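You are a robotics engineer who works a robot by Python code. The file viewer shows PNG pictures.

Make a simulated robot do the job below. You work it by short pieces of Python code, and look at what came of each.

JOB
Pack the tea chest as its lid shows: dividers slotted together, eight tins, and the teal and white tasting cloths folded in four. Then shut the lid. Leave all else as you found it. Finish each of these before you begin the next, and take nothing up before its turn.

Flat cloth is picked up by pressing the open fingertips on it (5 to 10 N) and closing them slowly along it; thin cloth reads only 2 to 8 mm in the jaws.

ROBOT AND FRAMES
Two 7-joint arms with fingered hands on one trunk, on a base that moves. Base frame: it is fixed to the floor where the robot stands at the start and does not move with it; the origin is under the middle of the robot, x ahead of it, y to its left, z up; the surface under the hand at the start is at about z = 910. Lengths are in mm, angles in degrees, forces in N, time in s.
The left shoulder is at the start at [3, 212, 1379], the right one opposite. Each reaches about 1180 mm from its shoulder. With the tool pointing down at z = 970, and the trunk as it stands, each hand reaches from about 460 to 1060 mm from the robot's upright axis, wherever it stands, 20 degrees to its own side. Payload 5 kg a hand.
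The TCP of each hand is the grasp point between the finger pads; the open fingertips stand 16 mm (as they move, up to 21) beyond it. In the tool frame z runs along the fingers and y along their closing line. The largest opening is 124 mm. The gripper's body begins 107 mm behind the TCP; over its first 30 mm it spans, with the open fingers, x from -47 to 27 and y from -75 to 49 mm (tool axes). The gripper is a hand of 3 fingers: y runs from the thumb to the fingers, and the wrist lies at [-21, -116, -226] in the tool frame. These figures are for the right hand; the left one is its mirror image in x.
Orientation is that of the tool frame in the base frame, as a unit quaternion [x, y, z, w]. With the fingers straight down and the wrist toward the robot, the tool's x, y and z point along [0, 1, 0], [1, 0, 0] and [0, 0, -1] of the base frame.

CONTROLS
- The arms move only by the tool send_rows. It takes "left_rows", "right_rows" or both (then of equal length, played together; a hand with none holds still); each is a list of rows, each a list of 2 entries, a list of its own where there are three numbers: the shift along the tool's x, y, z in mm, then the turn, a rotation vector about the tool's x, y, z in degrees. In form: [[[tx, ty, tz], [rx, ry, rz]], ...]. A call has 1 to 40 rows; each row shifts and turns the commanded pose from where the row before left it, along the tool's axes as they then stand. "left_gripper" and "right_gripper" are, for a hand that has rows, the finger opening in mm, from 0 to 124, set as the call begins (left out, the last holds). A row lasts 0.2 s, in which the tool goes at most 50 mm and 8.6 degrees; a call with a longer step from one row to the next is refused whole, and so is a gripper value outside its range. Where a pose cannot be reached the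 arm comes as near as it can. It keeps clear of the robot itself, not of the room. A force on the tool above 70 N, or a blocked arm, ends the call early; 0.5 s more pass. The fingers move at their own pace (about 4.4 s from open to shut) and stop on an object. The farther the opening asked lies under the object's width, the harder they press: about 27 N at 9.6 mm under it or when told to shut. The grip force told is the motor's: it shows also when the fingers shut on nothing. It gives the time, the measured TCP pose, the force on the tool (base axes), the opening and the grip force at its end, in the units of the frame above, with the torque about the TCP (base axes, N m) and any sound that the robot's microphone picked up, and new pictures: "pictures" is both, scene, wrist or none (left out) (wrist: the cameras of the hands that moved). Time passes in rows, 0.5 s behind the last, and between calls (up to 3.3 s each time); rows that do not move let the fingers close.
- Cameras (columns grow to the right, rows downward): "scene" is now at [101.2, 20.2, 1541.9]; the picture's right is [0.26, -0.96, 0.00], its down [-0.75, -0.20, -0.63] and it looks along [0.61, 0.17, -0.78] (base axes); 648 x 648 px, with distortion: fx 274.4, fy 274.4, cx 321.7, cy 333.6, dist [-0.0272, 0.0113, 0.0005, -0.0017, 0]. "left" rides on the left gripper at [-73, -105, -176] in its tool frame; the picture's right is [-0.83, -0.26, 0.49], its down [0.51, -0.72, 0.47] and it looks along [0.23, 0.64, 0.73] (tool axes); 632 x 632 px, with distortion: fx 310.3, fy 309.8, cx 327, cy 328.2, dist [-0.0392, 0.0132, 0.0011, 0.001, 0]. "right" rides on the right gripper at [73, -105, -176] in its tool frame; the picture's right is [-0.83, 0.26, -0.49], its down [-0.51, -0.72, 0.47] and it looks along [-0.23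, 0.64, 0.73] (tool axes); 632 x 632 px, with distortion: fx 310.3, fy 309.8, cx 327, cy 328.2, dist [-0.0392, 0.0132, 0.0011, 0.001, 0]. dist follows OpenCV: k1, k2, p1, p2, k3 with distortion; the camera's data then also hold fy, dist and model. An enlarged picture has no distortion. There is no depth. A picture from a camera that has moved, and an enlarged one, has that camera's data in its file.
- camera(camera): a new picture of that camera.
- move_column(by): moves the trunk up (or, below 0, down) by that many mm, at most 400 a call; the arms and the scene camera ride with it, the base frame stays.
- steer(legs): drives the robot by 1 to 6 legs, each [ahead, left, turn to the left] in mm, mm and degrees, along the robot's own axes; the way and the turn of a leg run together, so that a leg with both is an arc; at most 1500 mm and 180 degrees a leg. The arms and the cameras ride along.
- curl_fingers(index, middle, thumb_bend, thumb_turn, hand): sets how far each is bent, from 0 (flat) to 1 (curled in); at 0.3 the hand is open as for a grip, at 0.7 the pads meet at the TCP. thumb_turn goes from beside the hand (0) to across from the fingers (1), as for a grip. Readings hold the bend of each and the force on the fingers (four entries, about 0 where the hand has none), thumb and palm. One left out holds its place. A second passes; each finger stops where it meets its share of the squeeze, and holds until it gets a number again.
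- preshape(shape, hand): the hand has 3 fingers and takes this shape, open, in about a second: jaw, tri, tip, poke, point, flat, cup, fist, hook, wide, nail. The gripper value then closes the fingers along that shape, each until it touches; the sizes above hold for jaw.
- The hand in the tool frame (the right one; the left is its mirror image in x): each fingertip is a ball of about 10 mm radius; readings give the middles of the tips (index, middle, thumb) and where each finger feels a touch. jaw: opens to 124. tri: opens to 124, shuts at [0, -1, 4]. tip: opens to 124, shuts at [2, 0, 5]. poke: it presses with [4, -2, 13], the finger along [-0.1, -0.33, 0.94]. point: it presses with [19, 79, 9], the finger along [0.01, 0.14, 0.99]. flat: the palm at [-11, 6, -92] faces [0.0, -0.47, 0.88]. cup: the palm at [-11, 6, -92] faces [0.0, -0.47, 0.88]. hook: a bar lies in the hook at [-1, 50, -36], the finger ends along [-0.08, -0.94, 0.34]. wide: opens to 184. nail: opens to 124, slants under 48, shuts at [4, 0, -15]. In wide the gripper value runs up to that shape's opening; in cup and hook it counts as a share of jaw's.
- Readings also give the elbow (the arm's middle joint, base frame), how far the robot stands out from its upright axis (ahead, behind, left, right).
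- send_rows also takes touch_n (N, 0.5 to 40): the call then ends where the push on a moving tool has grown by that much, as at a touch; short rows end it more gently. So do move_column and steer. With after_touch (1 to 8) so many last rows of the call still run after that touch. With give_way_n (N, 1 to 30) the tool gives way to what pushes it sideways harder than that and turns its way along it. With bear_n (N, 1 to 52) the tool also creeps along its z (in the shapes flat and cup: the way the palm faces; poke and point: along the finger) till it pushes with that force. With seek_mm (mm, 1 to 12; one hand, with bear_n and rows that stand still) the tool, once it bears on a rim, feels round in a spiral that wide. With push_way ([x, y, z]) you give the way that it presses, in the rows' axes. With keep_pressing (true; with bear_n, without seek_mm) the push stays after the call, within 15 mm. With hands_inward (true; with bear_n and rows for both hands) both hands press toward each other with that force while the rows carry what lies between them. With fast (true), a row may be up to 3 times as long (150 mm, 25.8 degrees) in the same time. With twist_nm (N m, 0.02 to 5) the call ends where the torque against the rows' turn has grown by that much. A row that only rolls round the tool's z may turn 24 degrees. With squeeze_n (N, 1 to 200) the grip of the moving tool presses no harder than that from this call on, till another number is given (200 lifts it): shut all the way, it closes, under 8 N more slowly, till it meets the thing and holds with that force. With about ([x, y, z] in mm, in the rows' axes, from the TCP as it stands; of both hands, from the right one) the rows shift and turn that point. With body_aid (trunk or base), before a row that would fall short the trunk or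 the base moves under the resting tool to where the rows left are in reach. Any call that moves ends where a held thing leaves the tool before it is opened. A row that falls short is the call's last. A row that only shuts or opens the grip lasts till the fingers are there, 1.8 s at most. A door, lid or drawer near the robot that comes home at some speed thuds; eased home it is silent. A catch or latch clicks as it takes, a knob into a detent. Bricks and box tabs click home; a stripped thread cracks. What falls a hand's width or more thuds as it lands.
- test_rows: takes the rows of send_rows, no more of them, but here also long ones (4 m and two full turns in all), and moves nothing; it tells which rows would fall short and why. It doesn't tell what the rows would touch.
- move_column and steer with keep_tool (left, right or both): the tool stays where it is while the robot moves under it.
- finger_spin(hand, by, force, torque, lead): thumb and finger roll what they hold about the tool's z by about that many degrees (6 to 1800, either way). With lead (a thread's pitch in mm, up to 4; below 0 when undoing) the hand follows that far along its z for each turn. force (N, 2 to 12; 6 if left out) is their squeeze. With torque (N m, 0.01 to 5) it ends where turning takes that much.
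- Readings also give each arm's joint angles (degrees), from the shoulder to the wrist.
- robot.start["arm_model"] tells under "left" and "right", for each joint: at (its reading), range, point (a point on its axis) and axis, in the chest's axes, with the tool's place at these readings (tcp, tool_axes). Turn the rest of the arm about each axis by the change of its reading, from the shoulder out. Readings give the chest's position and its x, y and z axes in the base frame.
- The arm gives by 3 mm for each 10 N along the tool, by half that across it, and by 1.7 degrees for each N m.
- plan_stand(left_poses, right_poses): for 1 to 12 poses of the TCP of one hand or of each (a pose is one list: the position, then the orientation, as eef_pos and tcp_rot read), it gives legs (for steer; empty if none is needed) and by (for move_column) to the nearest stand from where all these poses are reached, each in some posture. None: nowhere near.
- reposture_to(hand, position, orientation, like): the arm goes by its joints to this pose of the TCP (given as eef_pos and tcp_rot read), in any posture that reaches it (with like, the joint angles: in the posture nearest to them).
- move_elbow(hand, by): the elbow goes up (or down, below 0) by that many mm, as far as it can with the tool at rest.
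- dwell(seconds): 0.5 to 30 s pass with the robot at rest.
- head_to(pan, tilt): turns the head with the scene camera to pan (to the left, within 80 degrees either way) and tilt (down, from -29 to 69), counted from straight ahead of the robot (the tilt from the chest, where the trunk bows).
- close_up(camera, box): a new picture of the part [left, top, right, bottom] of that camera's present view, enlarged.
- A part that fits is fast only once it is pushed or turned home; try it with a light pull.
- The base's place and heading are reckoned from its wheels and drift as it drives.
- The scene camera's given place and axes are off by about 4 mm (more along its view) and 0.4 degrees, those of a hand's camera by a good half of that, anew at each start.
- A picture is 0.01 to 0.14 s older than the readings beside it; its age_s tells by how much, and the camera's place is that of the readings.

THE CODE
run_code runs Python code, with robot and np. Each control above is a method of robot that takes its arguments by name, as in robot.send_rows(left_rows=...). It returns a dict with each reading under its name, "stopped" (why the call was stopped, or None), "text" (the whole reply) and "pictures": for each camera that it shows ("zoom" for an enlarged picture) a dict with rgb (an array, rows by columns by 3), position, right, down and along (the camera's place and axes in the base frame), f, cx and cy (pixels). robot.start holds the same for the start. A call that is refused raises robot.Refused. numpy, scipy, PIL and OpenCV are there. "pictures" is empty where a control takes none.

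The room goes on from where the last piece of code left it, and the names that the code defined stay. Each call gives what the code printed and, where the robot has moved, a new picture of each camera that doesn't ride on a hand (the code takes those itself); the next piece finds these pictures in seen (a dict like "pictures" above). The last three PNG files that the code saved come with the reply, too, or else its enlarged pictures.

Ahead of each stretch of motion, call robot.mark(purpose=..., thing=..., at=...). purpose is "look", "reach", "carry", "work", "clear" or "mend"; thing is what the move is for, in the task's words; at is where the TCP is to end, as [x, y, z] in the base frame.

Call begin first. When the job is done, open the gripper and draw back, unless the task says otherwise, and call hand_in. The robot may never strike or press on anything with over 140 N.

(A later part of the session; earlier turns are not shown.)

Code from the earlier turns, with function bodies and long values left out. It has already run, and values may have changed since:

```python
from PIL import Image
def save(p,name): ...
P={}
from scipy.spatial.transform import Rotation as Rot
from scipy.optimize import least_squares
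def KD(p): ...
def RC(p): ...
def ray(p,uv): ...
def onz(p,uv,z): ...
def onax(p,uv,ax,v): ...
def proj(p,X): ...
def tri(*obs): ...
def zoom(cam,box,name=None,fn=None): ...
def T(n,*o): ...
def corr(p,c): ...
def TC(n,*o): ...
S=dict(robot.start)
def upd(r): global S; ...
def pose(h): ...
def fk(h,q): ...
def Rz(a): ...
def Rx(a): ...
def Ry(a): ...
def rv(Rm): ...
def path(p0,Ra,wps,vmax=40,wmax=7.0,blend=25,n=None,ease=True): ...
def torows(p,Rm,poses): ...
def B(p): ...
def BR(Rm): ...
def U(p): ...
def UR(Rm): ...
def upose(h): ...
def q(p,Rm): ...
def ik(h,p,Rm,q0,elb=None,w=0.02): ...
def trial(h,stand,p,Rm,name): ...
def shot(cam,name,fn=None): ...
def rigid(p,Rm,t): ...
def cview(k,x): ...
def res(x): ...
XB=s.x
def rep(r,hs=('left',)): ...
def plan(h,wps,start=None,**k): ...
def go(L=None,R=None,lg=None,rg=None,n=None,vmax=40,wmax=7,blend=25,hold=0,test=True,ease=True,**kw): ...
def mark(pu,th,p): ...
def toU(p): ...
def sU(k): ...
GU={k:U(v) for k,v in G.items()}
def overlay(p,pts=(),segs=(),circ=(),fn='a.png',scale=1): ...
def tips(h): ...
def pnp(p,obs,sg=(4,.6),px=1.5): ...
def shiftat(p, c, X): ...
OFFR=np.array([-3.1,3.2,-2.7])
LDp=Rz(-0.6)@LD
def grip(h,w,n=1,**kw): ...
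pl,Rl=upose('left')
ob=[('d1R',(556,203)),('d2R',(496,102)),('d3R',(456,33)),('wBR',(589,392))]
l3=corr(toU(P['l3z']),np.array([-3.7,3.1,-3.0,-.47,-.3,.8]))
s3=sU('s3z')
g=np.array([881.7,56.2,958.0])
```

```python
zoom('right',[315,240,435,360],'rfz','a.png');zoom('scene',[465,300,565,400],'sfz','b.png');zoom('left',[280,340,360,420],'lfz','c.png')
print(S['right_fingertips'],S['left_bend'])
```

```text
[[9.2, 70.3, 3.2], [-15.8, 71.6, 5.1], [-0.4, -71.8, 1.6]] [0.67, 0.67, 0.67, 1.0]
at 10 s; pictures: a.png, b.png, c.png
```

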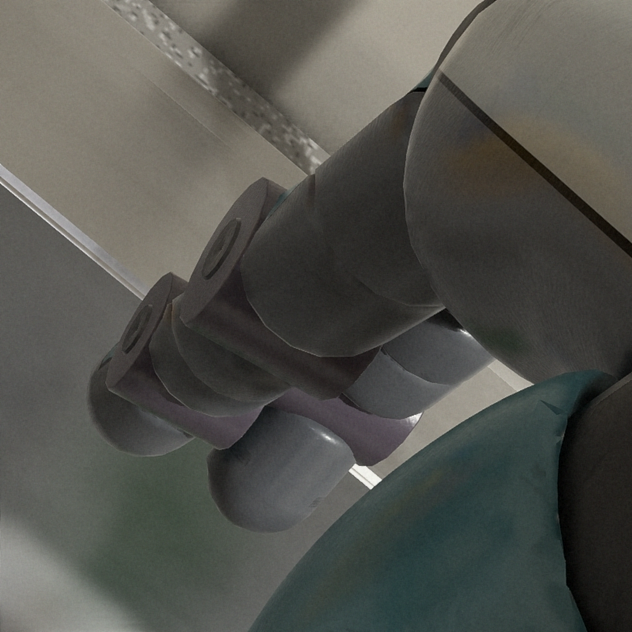

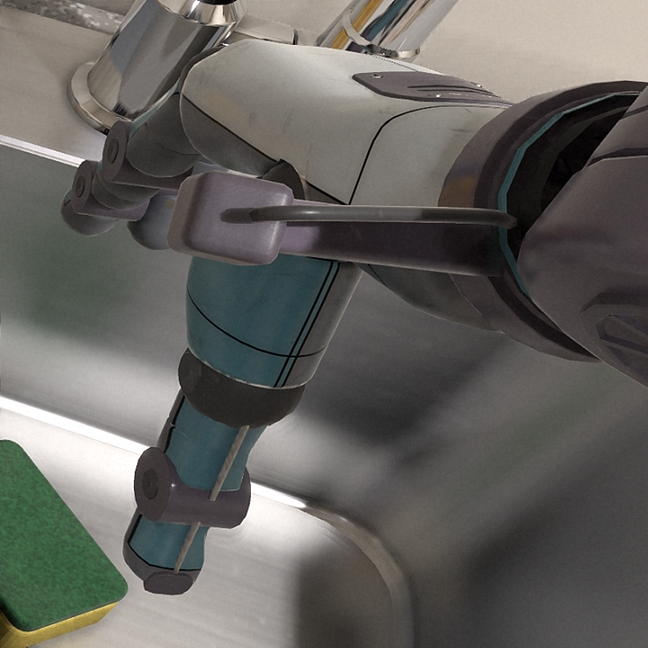

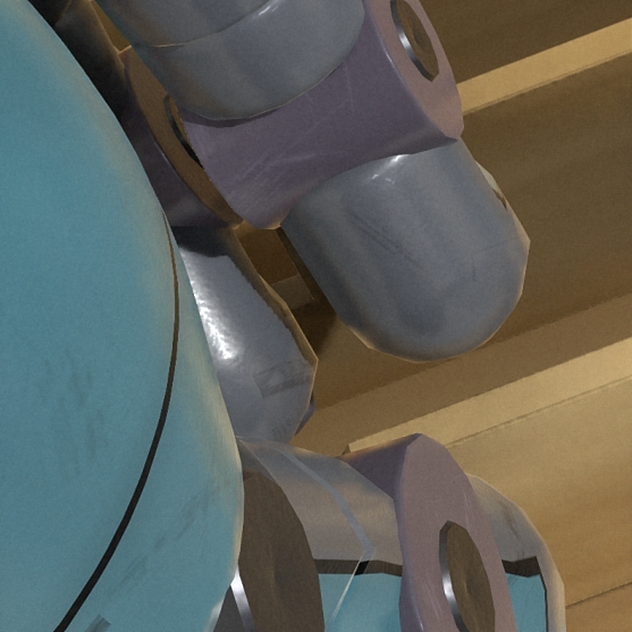

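```python
mark('mend','first short divider',[882,50,1000])
go(L=[([882,50,1000],LDp)],n=3)
r=upd(robot.preshape(shape='tip',hand='left'));rep(r);print(S['left_fingertips'],S['left_bend'])
zoom('left',[200,220,500,520],'l5z','a.png');zoom('right',[0,0,200,200],'r5z','b.png');zoom('scene',[290,240,390,340],'s5z','c.png')
```

```text
left U [881.6  49.3 998.4] eul(z,x,y) [ -0.86 -15.29   0.38] F [ 0.2  0.5 -0.3] Tq [-0.09  0.01 -0.05] gap 8.7 gf 0.1 elb [413.7 211.  958. ] q [ 27  16 -14 115  29 -90  20]
stopped: None | ["left joints allow a turn about the tool's z of: [210.0, -50.0]"]
left U [881.6  49.4 998.4] eul(z,x,y) [ -0.86 -15.29   0.38] F [ 0.1  0.5 -0.1] Tq [-0.1   0.02 -0.05] gap 115.9 gf 0.1 elb [413.7 211.  958. ] q [ 27  16 -14 115  29 -90  20]
stopped: None | []
[[-0.4, 70.5, 3.0], [12.6, -6.7, -53.3], [0.5, -70.9, 3.2]] [0.31, 0.91, 0.3, 0.97]
at 13 s; pictures: scene, a.png, b.png, c.png
```

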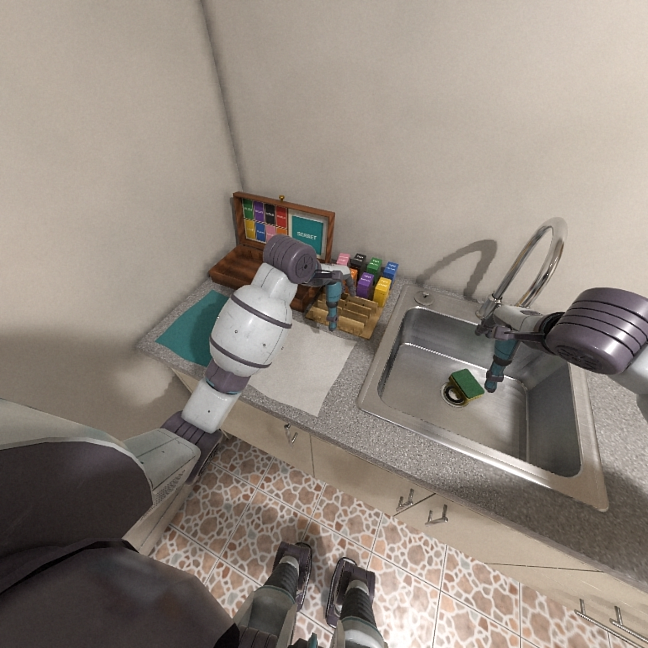

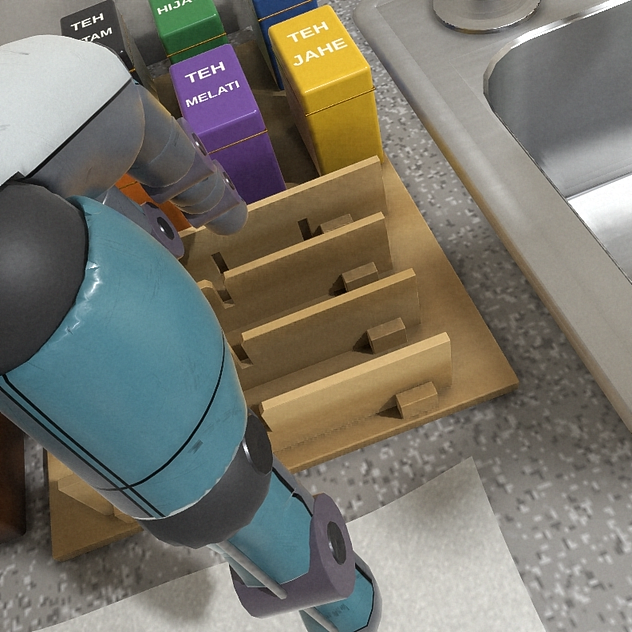

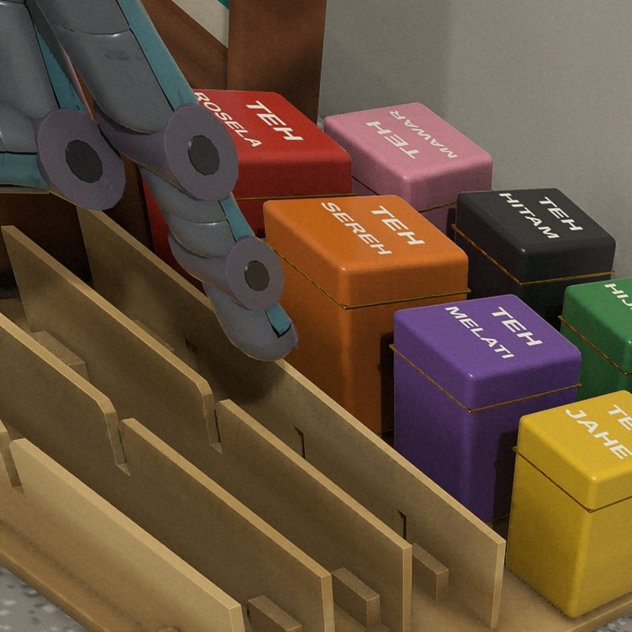

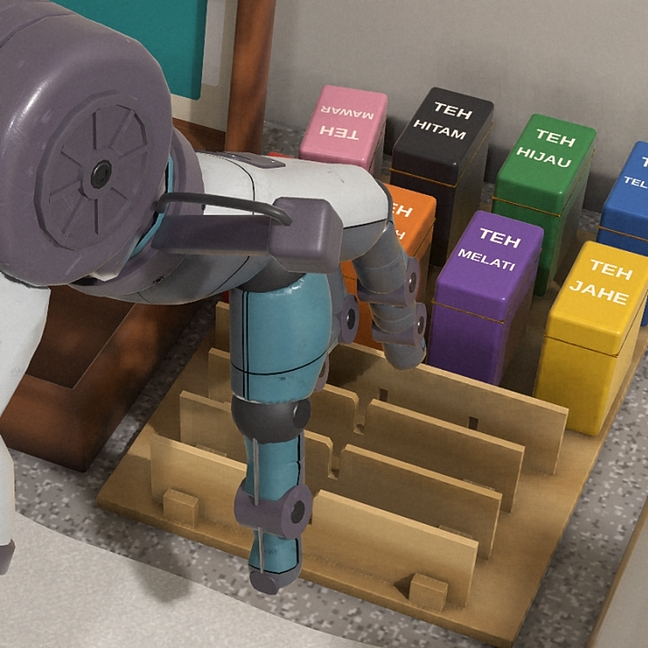

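```python
g=np.array([882.8,52.0,958.2])
mark('reach','first short divider',g)
go(L=[([g[0],g[1],985],LDp)],n=4,hold=13,lg=11)
print(S['left_fingertips'])
go(L=[(g,LDp)],n=4,touch_n=6)
print(S['left_fingertips'],S['left_finger forces'],S.get('left_touch'))
zoom('left',[230,290,450,510],'l6z','a.png');zoom('right',[0,60,130,190],'r6z','b.png')
```

```text
left U [882.6  52.4 985.4] eul(z,x,y) [ -0.4  -14.66   0.22] F [0.3 0.2 0.1] Tq [-0.04  0.07 -0.04] gap 11.0 gf 0.1 elb [406.6 211.1 955.1] q [ 26  16 -14 114  28 -88  20]
stopped: None | ["left joints allow a turn about the tool's z of: [210.0, -80.0]"]
[[-2.4, 14.4, 4.8], [13.3, -4.6, -55.9], [0.4, -16.3, 3.5]]
left U [883.4  52.1 958.3] eul(z,x,y) [ -0.59 -15.08  -0.01] F [ 0.5  0.1 -0.1] Tq [-0.02  0.05 -0.04] gap 11.0 gf 0.1 elb [392.  208.5 949. ] q [ 24  16 -14 113  28 -85  19]
stopped: None | ["left joints allow a turn about the tool's z of: [210.0, -90.0]"]
[[-2.4, 14.4, 4.8], [13.3, -4.6, -55.9], [0.4, -16.3, 3.5]] [0.1, 0.0, 0.0, 0.0, 0.0, 0.0] [None, [19.0, 32.1, 4.2], None]
at 19 s; pictures: scene, a.png, b.png
```

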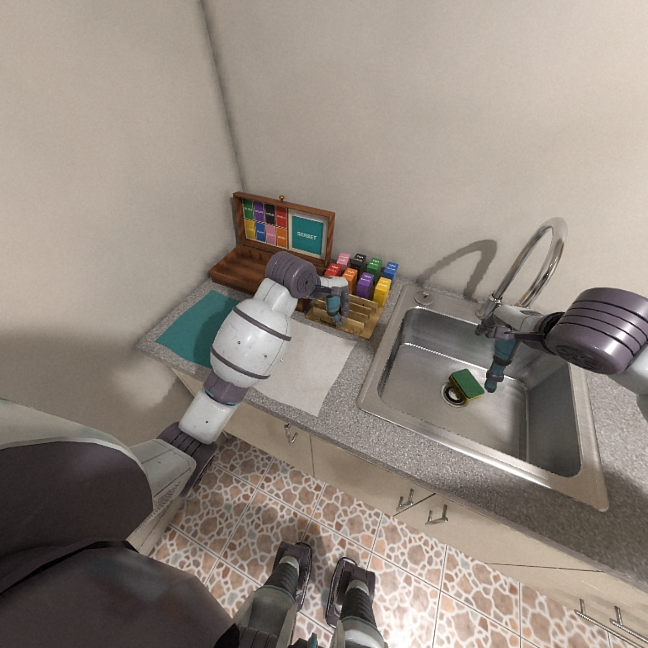

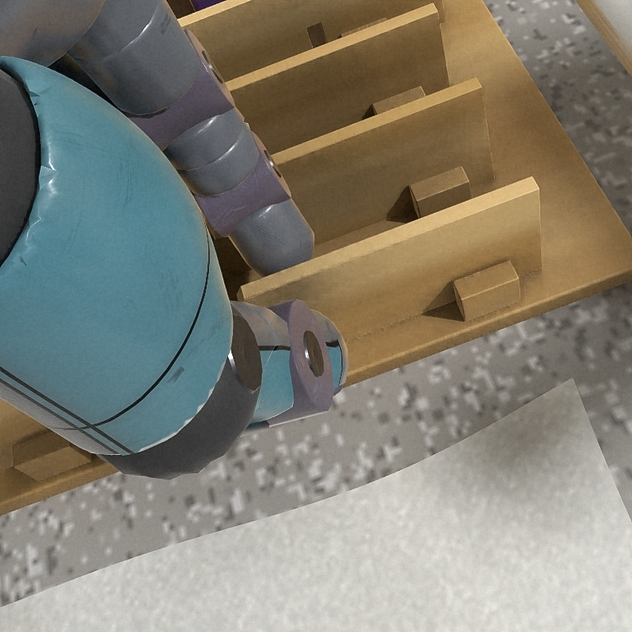

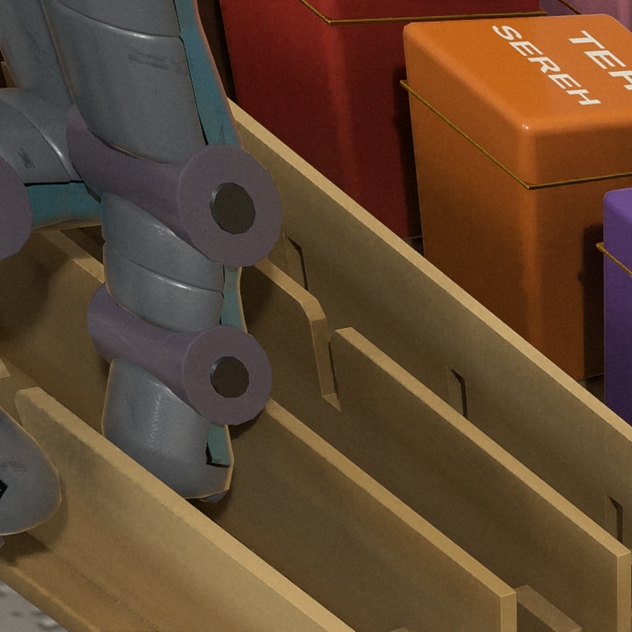

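```python
r=grip('left',0,squeeze_n=16)
zoom('left',[230,290,450,510],'l7z');GR=upose('left')
mark('carry','first short divider',[989,493,960])
p,Rm=upose('left')
go(L=[(p+[0,0,70],Rm)],vmax=22)
print(S['left_fingertips'],S['left_finger forces'])
zoom('left',[190,270,490,570],'l8z','a.png');zoom('right',[0,0,160,160],'r8z','b.png');zoom('scene',[290,240,390,340],'s8z','c.png')
```

```text
left U [883.5  52.1 957.9] eul(z,x,y) [ -0.52 -15.1   -0.17] F [ 0.6  0.4 -0.2] Tq [-0.01  0.    0.05] gap 0.7 gf 15.4 elb [391.9 207.8 949. ] q [ 24  16 -14 113  27 -85  19]
stopped: None | ["left joints allow a turn about the tool's z of: [210.0, -90.0]"]
[[-5.0, 8.1, 5.1], [13.2, -4.2, -63.2], [-0.7, -9.3, 3.6]] [13.7, 0.1, 0.0, 0.0, 13.3, 0.0]
left U [ 882.6   52.5 1027.6] eul(z,x,y) [ -0.76 -15.08  -0.04] F [ 0.2  0.2 -0.3] Tq [-0.04  0.03 -0.03] gap 0.0 gf 16.3 elb [428.9 216.6 966. ] q [ 29  16 -14 116  30 -93  22]
stopped: None | ["left joints allow a turn about the tool's z of: [210.0, -40.0]"]
[[-5.0, 8.1, 5.1], [13.5, -3.9, -70.6], [0.1, -9.3, 2.9]] [13.9, 0.0, 0.0, 0.1, 13.9, 0.0]
at 22 s; pictures: scene, a.png, b.png, c.png
```

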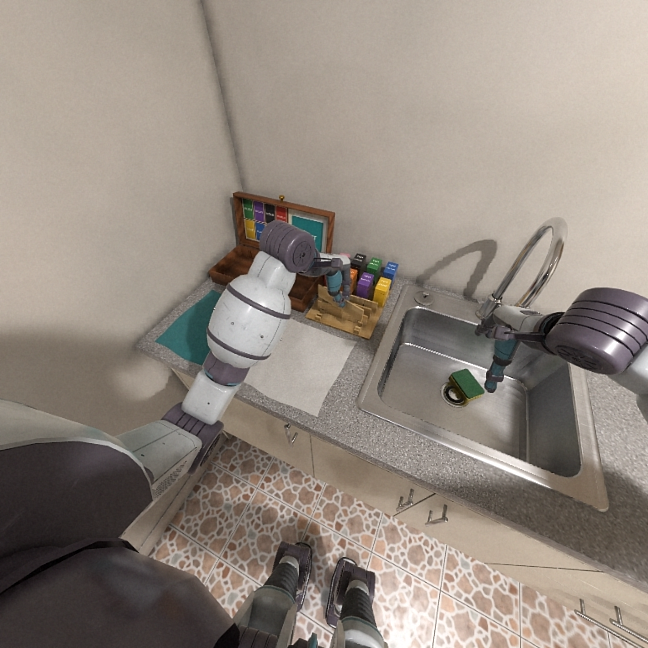

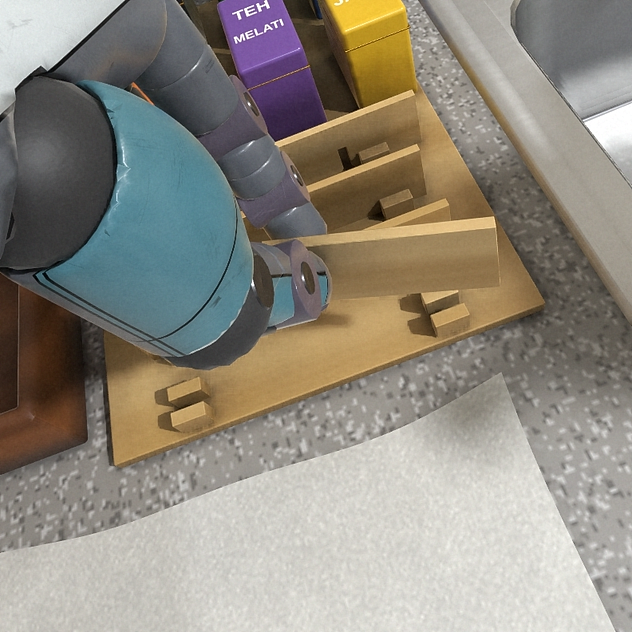

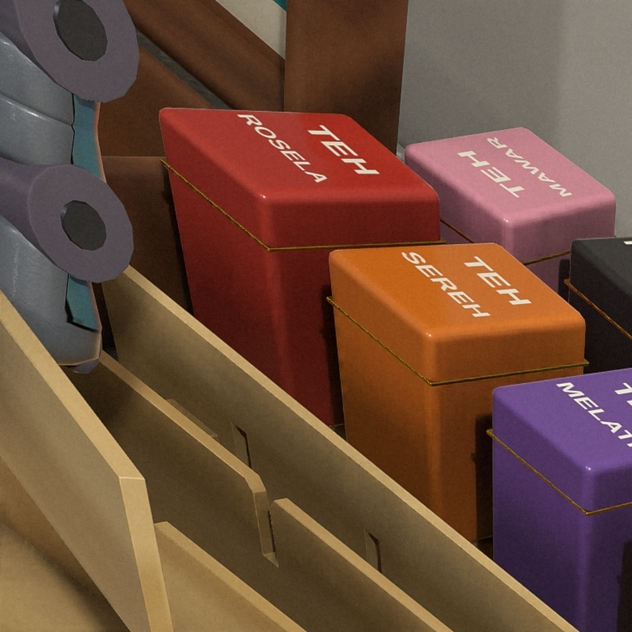

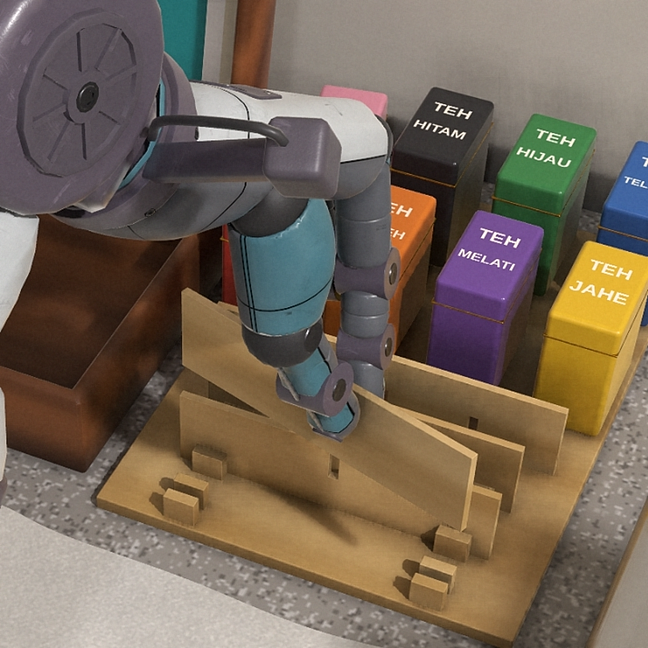

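```python
zoom('left',[350,340,455,445],'l8z2','a.png');zoom('right',[0,100,110,210],'r8z2','b.png');zoom('scene',[310,272,372,334],'s8z2','c.png')
zoom('right',[0,20,260,280],'r8z3')
```

```text
at 22 s; pictures: a.png, b.png, c.png
```

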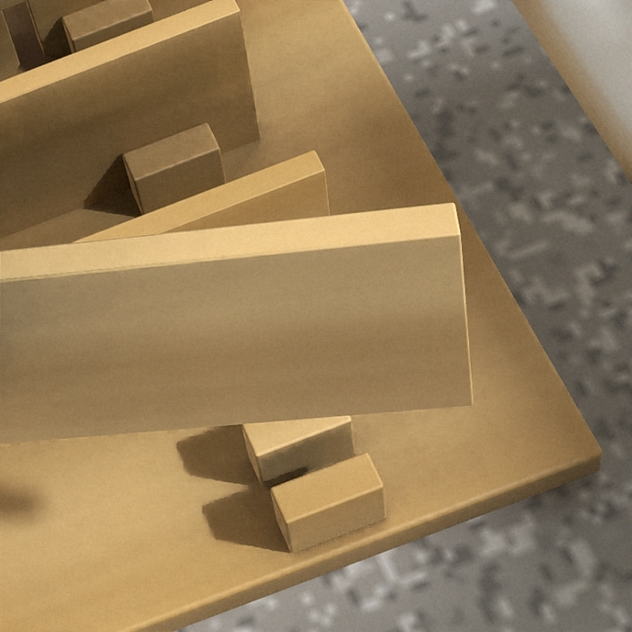

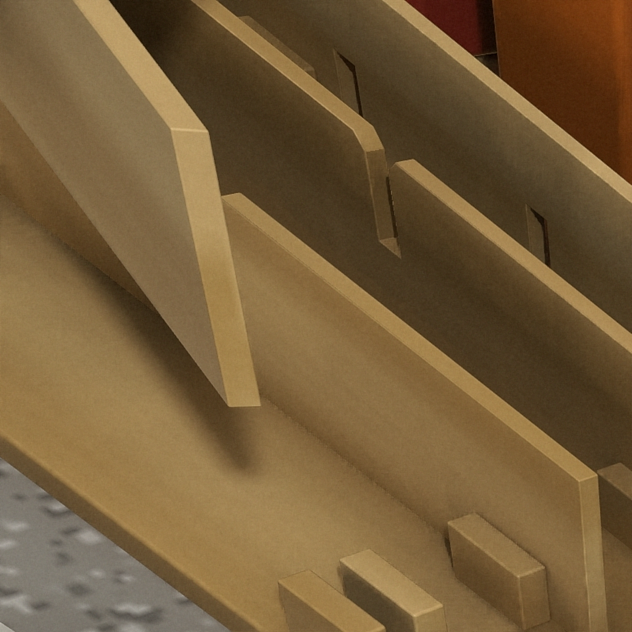

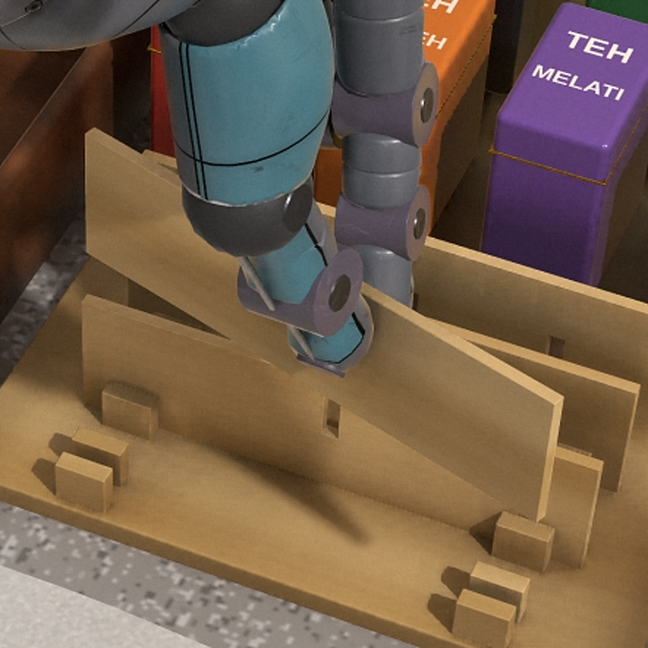

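```python
def segdist(p,a,b,uv):
    A,Bb=proj(p,[a,b]);d=(Bb-A)/np.linalg.norm(Bb-A);return (np.array(uv)-A)@np.array([-d[1],d[0]])
def bpt(x,dims,code):
    # board frame: x thickness (F=-), y length (L=+), z up; origin: middle of the top edge
    L,H,Tk=dims;loc=np.array([(-.5 if code[2]=='F' else .5)*Tk,(.5 if code[1]=='L' else -.5)*L,0 if code[0]=='T' else -H])
    return x[:3]+Rot.from_euler('ZXY',x[3:6],degrees=True).as_matrix()@loc
lv=toU(P['l8z2']);lv2=toU(P['l8z']);rvw=toU(P['r8z2']);rv2=toU(P['r8z']);sv=sU('s8z2')
bo=[('l','TRF',(459,235)),('l','TRB',(455,204)),('l','BRF',(473,404)),('r','TRF',(171,130)),('r','TRB',(207,131)),('r','BRF',(227,406)),('r','BRB',(260,406)),
('s','TLF',(86,134)),('s','TLB',(94,128)),('s','BLF',(87,253)),('s','TRF',(556,404)),('s','TRB',(563,396)),('s','BRF',(536,521)),('s','BRB',(545,513))]
be=[('l','TRF','TLF',(0,280)),('l','TRB','TLB',(0,252)),('l','BRF','BLF',(245,424)),('r','TRF','TLF',(73,0)),('r','TRB','TLB',(108,0)),('r','BRF','BLF',(0,102))]
so=[('l','d2R',(319,160)),('r','d2R',(589,478)),('l','d3R',(236,5)),('l2','LR',(415,93)),('l2','rackFL',(115,467)),('l2','rackFR',(543,309)),('l2','cFRb',(86,443)),('l2','wBR',(500,373)),('l2','purFL',(246,88)),('l2','purFR',(309,63)),('l2','yelFL',(349,43)),
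('r2','redFL',(162,158)),('r2','redFR',(270,249)),('r2','purFL',(489,431)),('r2','purFR',(590,513))]
def f(x):
    V={'l':corr(lv,x[9:15]),'l2':corr(lv2,x[9:15]),'r':corr(rvw,x[15:21]),'r2':corr(rv2,x[15:21]),'s':sv};d=x[6:9]
    r=list((x[9:15]-[-3.7,3.1,-3,-.47,-.3,.8])/[2,2,2,.3,.3,.3])+list(x[15:21]/[5,5,5,.6,.6,.6])
    for c,k,uv in bo:r+=list((proj(V[c],bpt(x,d,k))[0]-uv)/1.5)
    for c,a,b,uv in be:r.append(segdist(V[c],bpt(x,d,a),bpt(x,d,b),uv)/1.5)
    for c,k,uv in so:r+=list((proj(V[c],GU[k])[0]-uv)/(4 if len(c)==1 else 2.5))
    return np.array(r)
s=least_squares(f,np.r_[883,66,1032,-15,0,0,157,42,4,np.zeros(12)],loss='soft_l1');x=s.x
print(np.array2string(x,precision=2),np.sqrt(np.mean(s.fun**2)))
RCORR=x[15:21].copy()
p,Rm=upose('left');print('model-told',shiftat(lv,x[9:15],p))
DIMS=x[6:9].copy()
# board pose in the frame of the told left camera -> tool frame
def intool(x,view,c,h='left'):
    p,Rm=upose(h);o=np.array(view['position']);Rc=Rot.from_rotvec(np.radians(c[3:])).as_matrix()
    pb=o+Rc.T@(x[:3]-o-c[:3]);Rb=Rc.T@Rot.from_euler('ZXY',x[3:6],degrees=True).as_matrix()
    return Rm.T@(pb-p),Rm.T@Rb
HB=intool(x,lv,x[9:15]);print(HB[0],np.array2string(HB[1],precision=3))
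```

```text
[ 884.19   65.79 1032.78  -17.35   -1.5     2.04  156.2    41.22    3.66   -2.64    2.51   -2.28   -0.56   -0.01    1.      0.71    4.02   -4.91   -0.25
    0.23   -0.17] 0.6572546333832948
model-told [-3.   2.5 -2.5]
[  8.3   4.6 -10.3] [[-0.282  0.925 -0.256]
 [ 0.952  0.302  0.043]
 [ 0.117 -0.231 -0.966]]
at 22 s; pictures: none, as the robot has not moved
```

```python
def toolfor(pb,Rb,HB,off):
    Rt=Rb@HB[1].T;return np.array(pb,float)-off-Rt@HB[0],Rt
OFFC=np.array([-3,2.5,-2.5]);RCc=Rot.from_rotvec(np.radians([-.56,0,1.0])).as_matrix()
w1=toolfor([915,300,1040],RCc.T@Rz(55),HB,OFFC);w2=toolfor([965,470,1030],RCc.T@Rz(90),HB,OFFC);w3=toolfor([975,493.3,1015],RCc.T@Rz(90),HB,OFFC)
print(w3[0])
mark('carry','first short divider',w3[0]-[0,0,53])
go(L=[w1,w2,w3])
shot('left','l9','a.png');zoom('scene',[200,215,300,315],'s9z','b.png')
```

```text
[ 989.5  489.9 1009.5]
left U [ 989.   490.1 1009.2] eul(z,x,y) [105.89 -14.78  -2.78] F [0.5 0.2 0.5] Tq [-0.1   0.12  0.04] gap 0.0 gf 15.9 elb [ 554.1  229.6 1055.9] q [ 48  14   1  73 -30 -98  83]
stopped: None | ["left joints allow a turn about the tool's z of: [230.0, -100.0]"]
at 26 s; pictures: scene, a.png, b.png
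```

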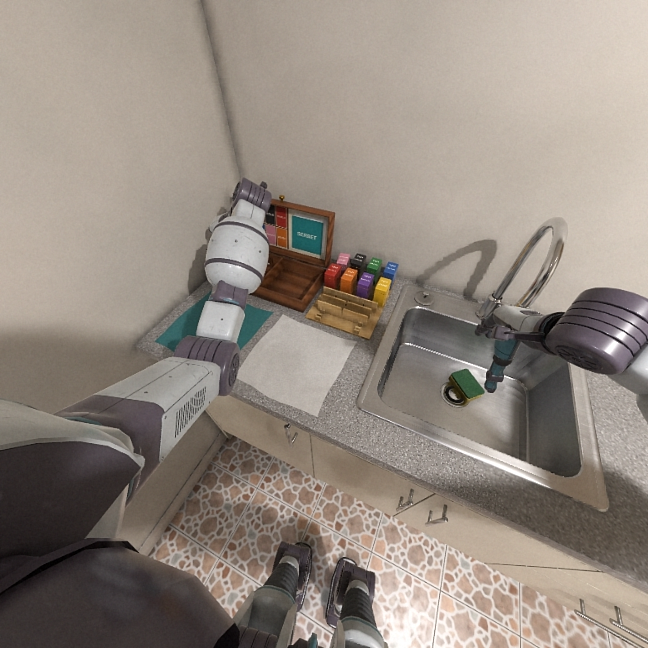

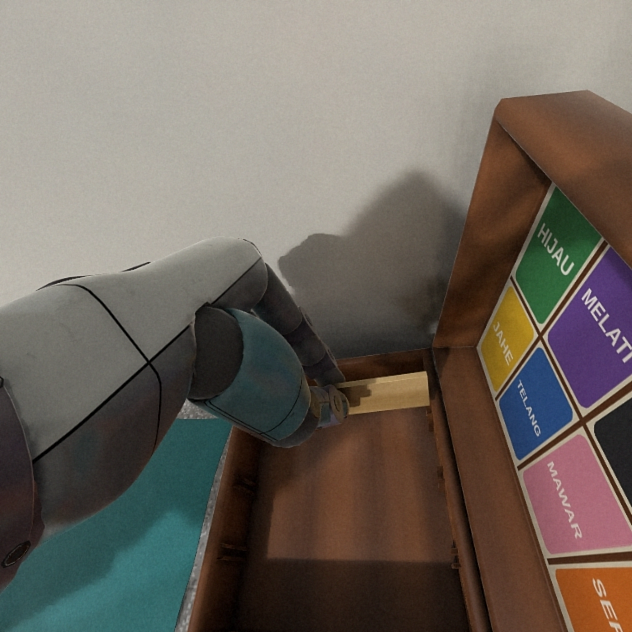

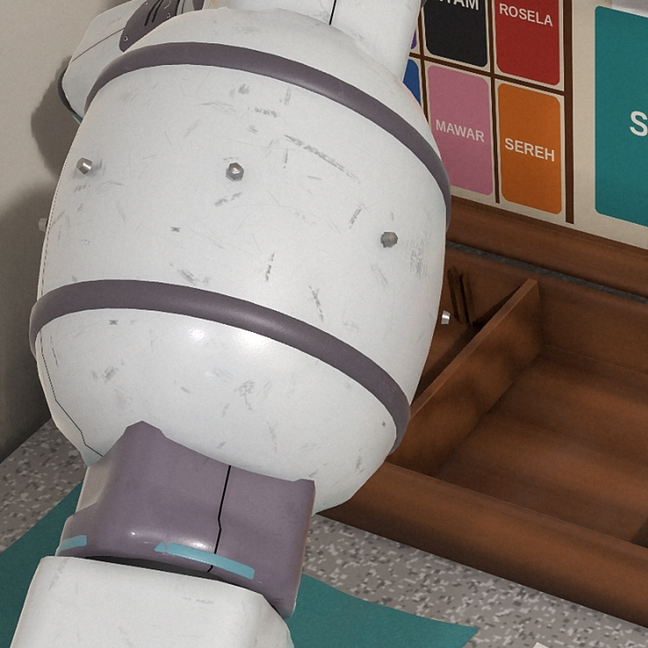

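```python
def bright(p,fn,g=0.6):
    Image.fromarray((255*(p['rgb']/255.)**g).astype(np.uint8)).save(fn)
bright(zoom('left',[370,335,490,455],'l9a'),'a.png');bright(zoom('left',[170,440,320,590],'l9b'),'b.png');bright(zoom('left',[385,455,505,575],'l9c'),'c.png')
```

```text
at 26 s; pictures: a.png, b.png, c.png
```

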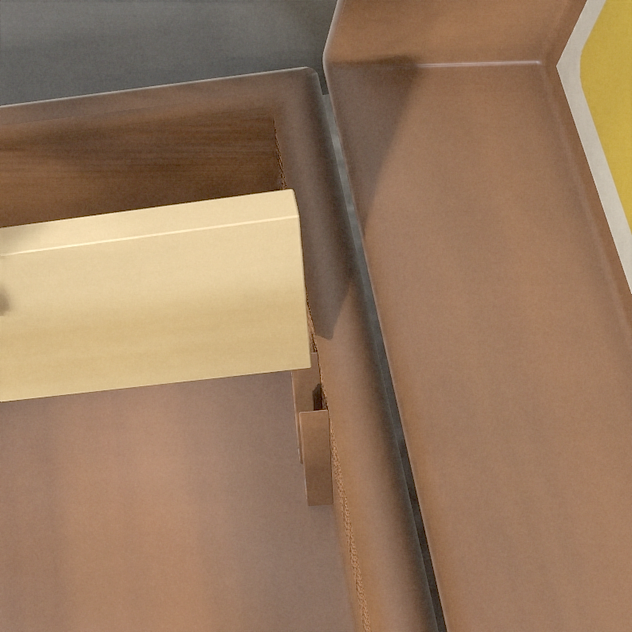

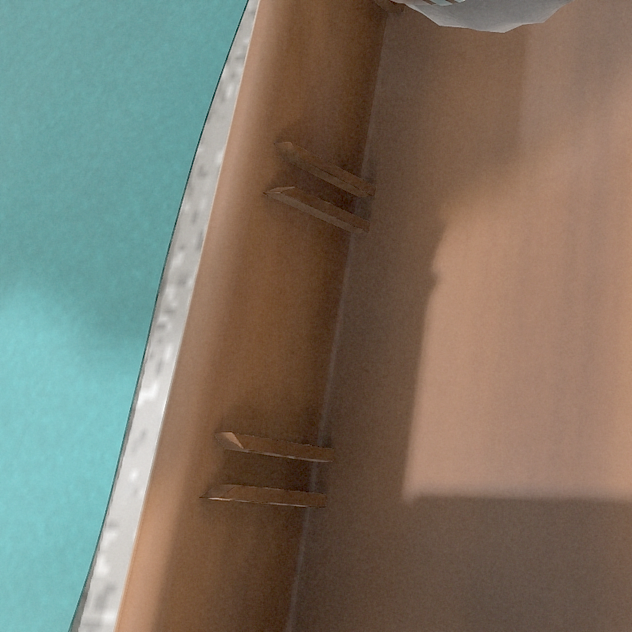

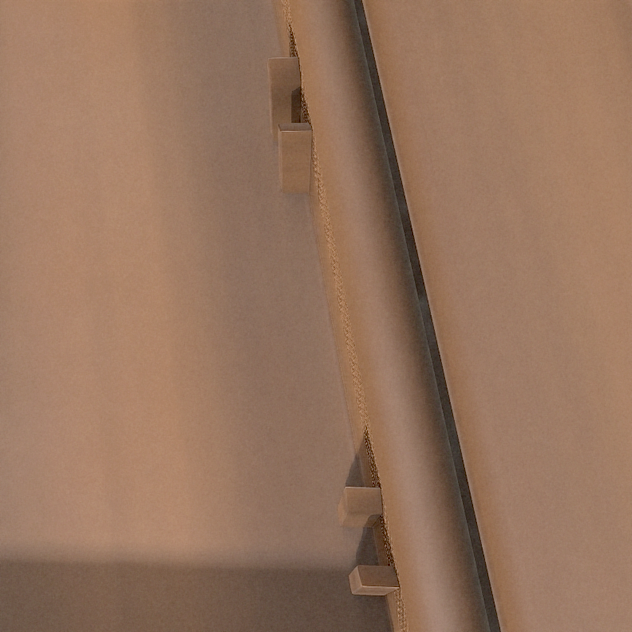

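```python
def heldpose(HB,h='left'):
    p,Rm=upose(h);Rb=Rm@HB[1];return np.r_[p+Rm@HB[0],Rot.from_matrix(Rb).as_euler('ZXY',degrees=True)]
xb=heldpose(HB)
for k,uv in[('TRF',(298,216)),('TRB',(292,189)),('BRF',(310,367))]:print(k,proj(toU(P['l9a']),bpt(xb,DIMS,k))[0],uv)
for a,b,uv in[('TRF','TLF',(0,256)),('BRF','BLF',(0,401))]:print(segdist(toU(P['l9a']),bpt(xb,DIMS,a),bpt(xb,DIMS,b),uv))
# chest model: ub,uf,d,v2,pitch,wo,zt,zf,yaw,wi
def gp(m,wall,i,rail,top,atwall,inner=False):
    ub,uf,d,v2,pt,wo,zt,zf,yaw,wi=m
    u=(ub-(0 if atwall else d)) if wall=='b' else (uf+(0 if atwall else d))
    v=v2+(2-i)*pt+(1 if rail=='a' else -1)*(wi if inner else wo)
    c=np.array([976,446,0]);return c+Rz(yaw)@(np.array([u,v,zt if top else zf])-c)
GO=[('l9c',('b',2,'a',1,0),(270,58)),('l9c',('b',2,'b',1,0),(279,131)),('l9c',('b',2,'b',0,0),(281,192)),('l9c',('b',3,'a',1,0),(345,487)),('l9c',('b',3,'b',1,0),(361,593)),
('l9a',('b',1,'b',1,0),(301,412)),('l9a',('b',1,'b',0,0),(307,505)),
('l9b',('f',2,'a',1,1),(277,143)),('l9b',('f',2,'b',1,1),(263,192)),('l9b',('f',2,'b',0,0),(366,232)),('l9b',('f',3,'a',1,1),(216,433)),('l9b',('f',3,'b',1,1),(202,497)),('l9b',('f',3,'a',0,0,1),(333,461)),('l9b',('f',3,'b',0,0),(325,506)),('l9b',('f',3,'b',0,0,1),(327,494))]
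for i,q_ in[(1,[(93,80),(108,76),(127,106),(142,103),(162,248),(176,246)]),(2,[(267,215),(282,213),(301,241),(315,239),(322,373),(336,371)]),(3,[(435,349),(449,346),(468,374),(481,370),(477,493),(488,490)])]:
    for k,uv in zip([('a',1,0),('a',1,1),('b',1,0),('b',1,1),('b',0,0),('b',0,1)],q_):GO.append(('r1z3',('b',i)+k,uv))
for i,q_ in[(1,[(284,163),(303,165)]),(2,[(390,169),(408,170)]),(3,[(495,174),(513,175)])]:
    for k,uv in zip([('a',1,1),('b',1,1)],q_):GO.append(('s0z6',('b',i)+k,uv))
FX={k:toU(cview(k,XB)) for k in('r1z3','s0z6')}
def f(x):
    m=x[:10];c=x[10:];r=list((c-[-3,2.5,-2.5,-.5,0,1])/[4,4,4,.6,.6,.6])+[m[8]/.5,(m[0]-m[1]-158)/2]
    V=dict(FX);V.update({k:corr(toU(P[k]),c) for k in('l9a','l9b','l9c','l9')})
    for k,a,uv in GO:r+=list((proj(V[k],gp(m,*a))[0]-uv)/(3 if k=='s0z6' else 1.5))
    r+=list((proj(V['l9'],GU['lidTL'])[0]-(499,99))/3)
    return np.array(r)
s=least_squares(f,np.r_[1055,897,4,446.5,46.8,5,956,920,0,2.5,np.zeros(6)],loss='soft_l1');x=s.x
print(np.array2string(x,precision=2),np.sqrt(np.mean(s.fun**2)));print(np.round(s.fun[8:],1))
CM=x[:10].copy();c9=x[10:].copy()
def tomodel(xb,view,c):
    o=np.array(view['position']);Rc=Rot.from_rotvec(np.radians(c[3:])).as_matrix()
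    return np.r_[o+c[:3]+Rc@(xb[:3]-o),Rot.from_matrix(Rc@Rot.from_euler('ZXY',xb[3:6],degrees=True).as_matrix()).as_euler('ZXY',degrees=True)]
xm=tomodel(xb,toU(P['l9a']),c9);print('board in model',np.array2string(xm,precision=2))
for k in('BRF','BRB','BLF','BLB'):print(k,bpt(xm,DIMS,k))
print('guide1 back',(gp(CM,'b',1,'a',1,1)+gp(CM,'b',1,'b',1,1))/2,'front',(gp(CM,'f',1,'a',1,1)+gp(CM,'f',1,'b',1,1))/2)
```

```text
TRF [278.4 233.4] (298, 216)
TRB [273.6 206.6] (292, 189)
BRF [291.7 381.9] (310, 367)
5.237364054663813
3.7821239721937165
[1057.02  898.39    3.39  448.41   46.55    4.49  954.6   917.28   -0.26    2.55   -2.2     3.45   -4.79   -0.87   -0.09    0.45] 0.6635482684939202
[-1.8  0.2  1.   0.4  0.3  0.2 -0.6  0.8  0.6 -3.7 -0.6  0.   0.5 -0.3 -0.9 -0.7  1.5  0.3  1.5 -0.4 -0.3 -0.4  0.   0.4 -0.6 -0.1 -0.1  0.5 -0.1  0.  -0.2
 -0.7  0.2  0.5 -0.2 -0.2  0.   0.3  0.4  0.7  0.4  0.   0.   0.7 -0.5  0.  -0.7  0.7 -0.7 -0.1  0.4  0.1 -0.5 -1.1  0.6 -0.1 -0.1 -0.6 -0.1  0.  -0.3  0.
  0.6  0.4  1.  -0.5 -0.1 -0.1  0.2 -0.4 -0.6 -0.3  0.1 -0.3 -0.6 -0.2  0.1 -0.1  0.2  0.2]
board in model [ 974.8   491.3  1010.79   89.44    0.01    0.65]
BRF [1052.9  488.2  969.6]
BRB [1052.9  491.9  969.5]
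BLF [896.7 489.8 969.6]
BLB [896.7 493.4 969.6]
guide1 back [1057.2  494.6  954.6] front [898.6 495.3 954.6]
at 26 s; pictures: none, as the robot has not moved
```

```python
def fitheld(view,HB,corners,edges,dims,sp=0.6,sr=5,h='left',extra=()):
    p,Rm=upose(h);pin=np.array([-2.4,-.6,4.])
    def mk(z):
        Rd=Rot.from_rotvec(np.radians(z[3:])).as_matrix();return (pin+Rd@(HB[0]-pin)+z[:3],Rd@HB[1])
    def f(z):
        xb=heldpose(mk(z),h);r=list(z[:3]/sp)+list(z[3:]/sr)
        for k,uv in corners:r+=list((proj(view,bpt(xb,dims,k))[0]-uv)/1.2)
        for a,b,uv in edges:r.append(segdist(view,bpt(xb,dims,a),bpt(xb,dims,b),uv)/1.2)
        for vw,k,uv in extra:r+=list((proj(vw,bpt(xb,dims,k))[0]-uv)/2)
        return np.array(r)
    s=least_squares(f,np.zeros(6));cov=np.linalg.inv(s.jac.T@s.jac)
    print('delta',np.array2string(s.x,precision=2),'sd',np.array2string(np.sqrt(np.diag(cov)),precision=2),'res',np.round(s.fun[6:],1));return mk(s.x)
HB2=fitheld(toU(P['l9a']),HB,[('TRF',(298,216)),('TRB',(292,189)),('BRF',(310,367))],[('TRF','TLF',(0,256)),('TRB','TLB',(0,228)),('BRF','BLF',(0,401))],DIMS)
xm=tomodel(heldpose(HB2),toU(P['l9a']),c9);print('board in model',np.array2string(xm,precision=2))
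for k in('BRF','BRB','BLF','BLB'):print(k,bpt(xm,DIMS,k))
print(S['left_fingertips'])
bright(zoom('left',[200,340,460,480],'l9d'),'a.png')
```

```text
delta [-2.33 -0.88  0.45 -0.3  -0.18 -1.74] sd [0.1  0.28 0.55 0.23 0.29 0.24] res [-0.4 -0.  -0.4  0.4 -0.2 -0.1 -0.9  0.6  0.1]
board in model [ 977.26  490.71 1010.85   91.19   -0.26    0.72]
BRF [1055.6  490.   970. ]
BRB [1055.5  493.7  970. ]
BLF [899.4 486.7 969.3]
BLB [899.3 490.4 969.3]
[[-5.0, 8.1, 5.1], [13.5, -3.9, -70.6], [-1.6, -10.1, 2.8]]
at 26 s; pictures: a.png
```

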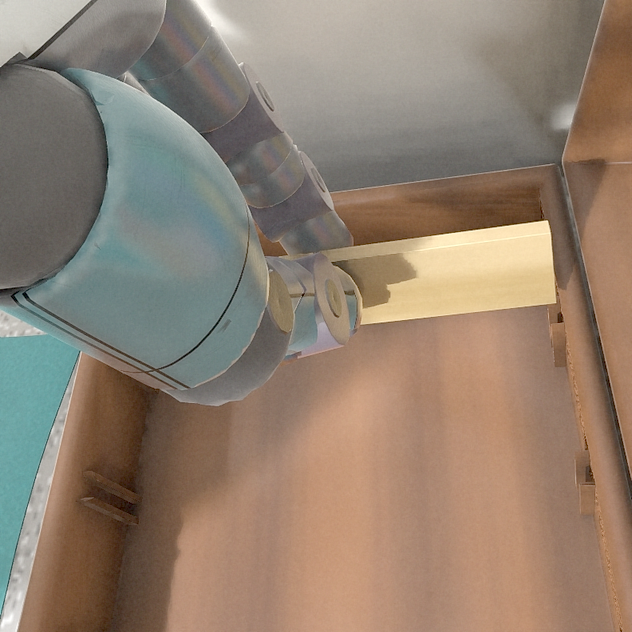

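```python
def movefor(xm,tgt,h='left'):
    """tool pose (told) that takes a held thing from model pose xm to tgt"""
    p,Rm=upose(h);Rd=(Rot.from_euler('ZXY',tgt[3:],degrees=True)*Rot.from_euler('ZXY',xm[3:],degrees=True).inv()).as_matrix()
    return np.array(tgt[:3])+Rd@(p-xm[:3]),Rd@Rm
def guide(i):
    a=(gp(CM,'b',i,'a',1,1)+gp(CM,'b',i,'b',1,1)+gp(CM,'f',i,'a',1,1)+gp(CM,'f',i,'b',1,1))/4;return a
g=guide(1);w=movefor(xm,[g[0],g[1],1004.5,90+CM[8],0,0])
go(L=[w],n=3,hold=1)
print(S['left_fingertips'])
shot('left','l10');bright(zoom('left',[380,335,490,445],'l10a'),'a.png');bright(zoom('left',[170,440,320,590],'l10b'),'b.png');bright(zoom('left',[385,455,505,575],'l10c'),'c.png')
```

```text
left U [ 989.7  493.5 1004. ] eul(z,x,y) [104.09 -15.01  -3.78] F [0.5 0.1 0.5] Tq [-0.09  0.11  0.05] gap 0.1 gf 16.2 elb [ 548.   231.4 1053. ] q [ 48  15   1  74 -29 -97  82]
stopped: None | ["left joints allow a turn about the tool's z of: [220.0, -90.0]"]
[[-5.0, 8.1, 5.1], [13.5, -3.9, -70.6], [-1.6, -10.1, 2.8]]
at 27 s; pictures: scene, a.png, b.png, c.png
```

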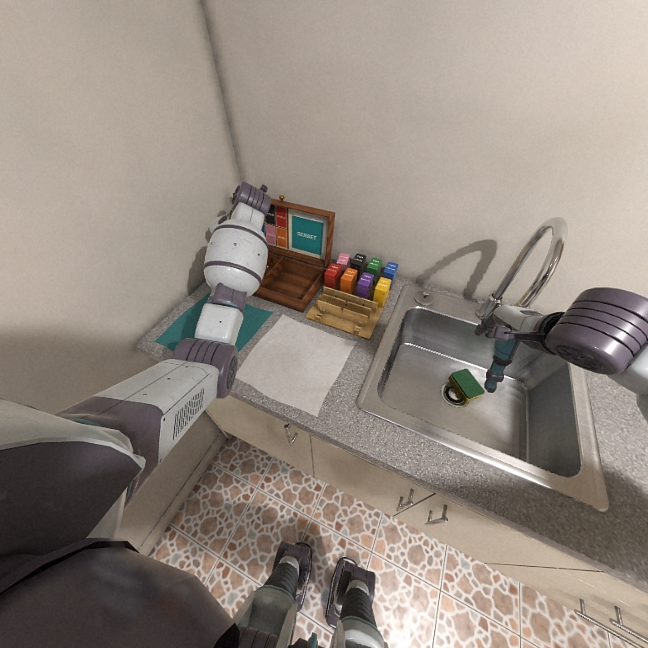

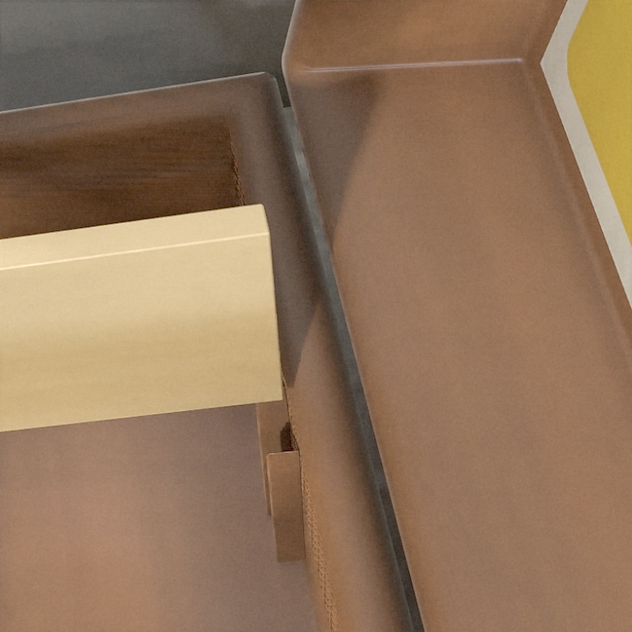

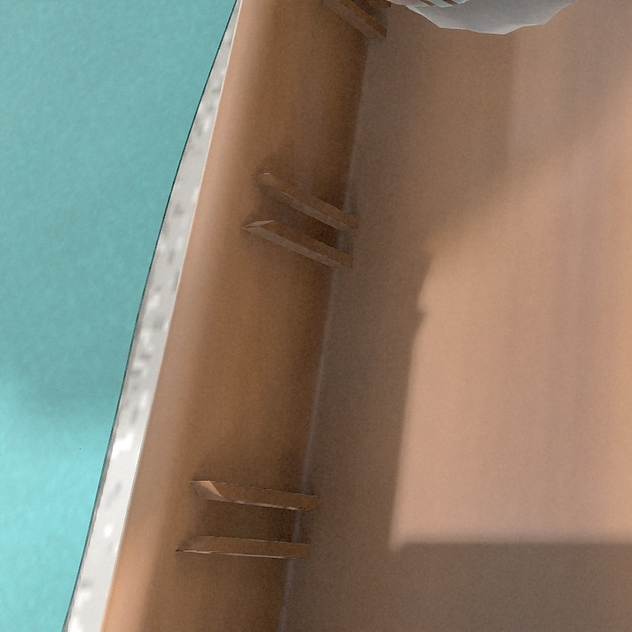

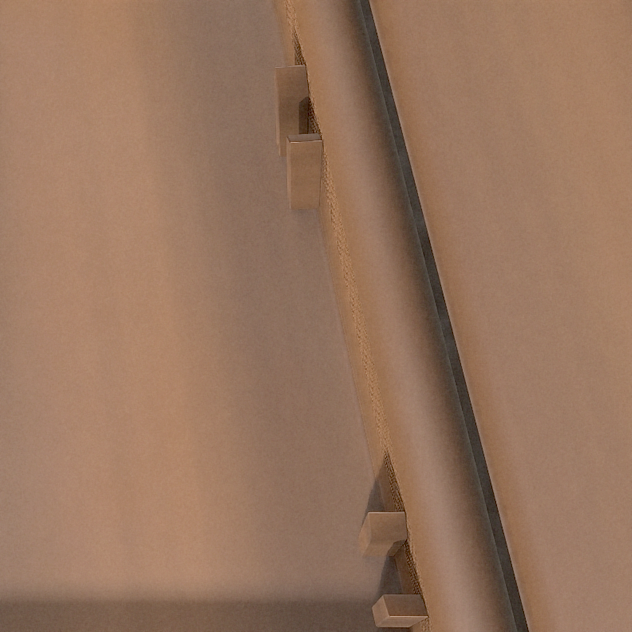

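```python
def locchest(GO,prior=None):
    prior=c9 if prior is None else prior
    def f(c):
        r=list((c-prior)/[3,3,3,.5,.5,.5])
        for k,a,uv in GO:r+=list((proj(corr(toU(P[k]),c),gp(CM,*a))[0]-uv)/1.5)
        return np.array(r)
    s=least_squares(f,prior,loss='soft_l1');print('cam',np.array2string(s.x,precision=2),'res',np.round(s.fun[6:],1));return s.x
c10=locchest([('l10c',('b',2,'a',1,0),(276,68)),('l10c',('b',2,'b',1,0),(288,142)),('l10c',('b',2,'b',0,0),(290,208)),('l10c',('b',3,'a',1,0),(367,513)),('l10c',('b',3,'b',1,0),(387,624)),
('l10a',('b',1,'b',1,0),(270,454)),('l10a',('b',1,'b',0,0),(277,561)),
('l10b',('f',2,'a',1,1),(259,174)),('l10b',('f',2,'b',1,1),(243,227)),('l10b',('f',2,'b',0,0),(351,268)),('l10b',('f',3,'a',1,1),(192,482)),('l10b',('f',3,'b',1,1),(176,550)),('l10b',('f',3,'a',0,0,1),(316,509)),('l10b',('f',3,'b',0,0),(308,557)),('l10b',('f',1,'b',0,0),(385,38))])
HB3=fitheld(toU(P['l10a']),HB2,[('TRF',(269,233)),('TRB',(263,204)),('BRF',(282,399))],[('TRF','TLF',(0,271)),('TRB','TLB',(0,240)),('BRF','BLF',(0,431))],DIMS)
xm=tomodel(heldpose(HB3),toU(P['l10a']),c10);print('board in model',np.array2string(xm,precision=2),guide(1))
for k in('BRF','BRB','BLF','BLB'):print(k,bpt(xm,DIMS,k))
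```

```text
cam [-1.89  3.24 -5.11 -0.79 -0.07  0.47] res [-1.6 -0.1  0.9  0.9  0.2  0.9 -0.2  0.7  1.  -3.6 -1.7 -0.1  0.1 -0.  -3.6 -0.1 -0.1 -0.1  0.3 -0.8 -0.1 -0.7  1.2  0.5 -0.3  0.1  0.2  0.7  0.5 -1.2]
delta [-0.21  0.17 -0.13  0.06  0.17 -0.35] sd [0.09 0.29 0.55 0.21 0.27 0.25] res [ 0.3  0.1 -0.3  0.3  0.  -0.3 -1.   0.9  0.3]
board in model [ 978.31  494.48 1005.66   90.     -0.13   -0.17] [977.9 495.  954.6]
BRF [1056.5  492.8  964.6]
BRB [1056.5  496.4  964.6]
BLF [900.3 492.8 964.3]
BLB [900.3 496.4 964.3]
at 27 s; pictures: none, as the robot has not moved
```

```python
g=guide(1)
w1=movefor(xm,[g[0]-.2,g[1],1000,90+CM[8],0,0]);w2=movefor(xm,[g[0]-.2,g[1],955.5,90+CM[8],0,0])
print(w2[0])
go(L=[w1,w2],n=14,blend=3,touch_n=4)
print(S['left_fingertips'])
bright(shot('left','l11'),'a.png',.7);bright(zoom('left',[200,290,500,590],'l11a'),'b.png')
```

```text
[989.1 493.9 953.8]
left U [989.  494.1 993.4] eul(z,x,y) [104.09 -15.12  -3.76] F [-0.6 -0.1  1.1] Tq [-0.08  0.03  0.  ] gap 0.4 gf 16.2 elb [ 545.7  230.1 1048.9] q [ 47  14   1  73 -30 -96  83]
stopped: stopped in row 5 (left hand): the force on the tool changed by as much as was asked; the commanded pose now lies on the row's line, as far along as the tool got | ["left joints allow a turn about the tool's z of: [220.0, -90.0]", "stopped in row 5 (left hand): the force on the tool changed by as much as was asked; the commanded pose now lies on the row's line, as far along as the tool got"]
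[[-5.0, 8.1, 5.1], [13.5, -3.9, -70.6], [-1.8, -10.4, 3.1]]
at 28 s; pictures: scene, a.png, b.png
```

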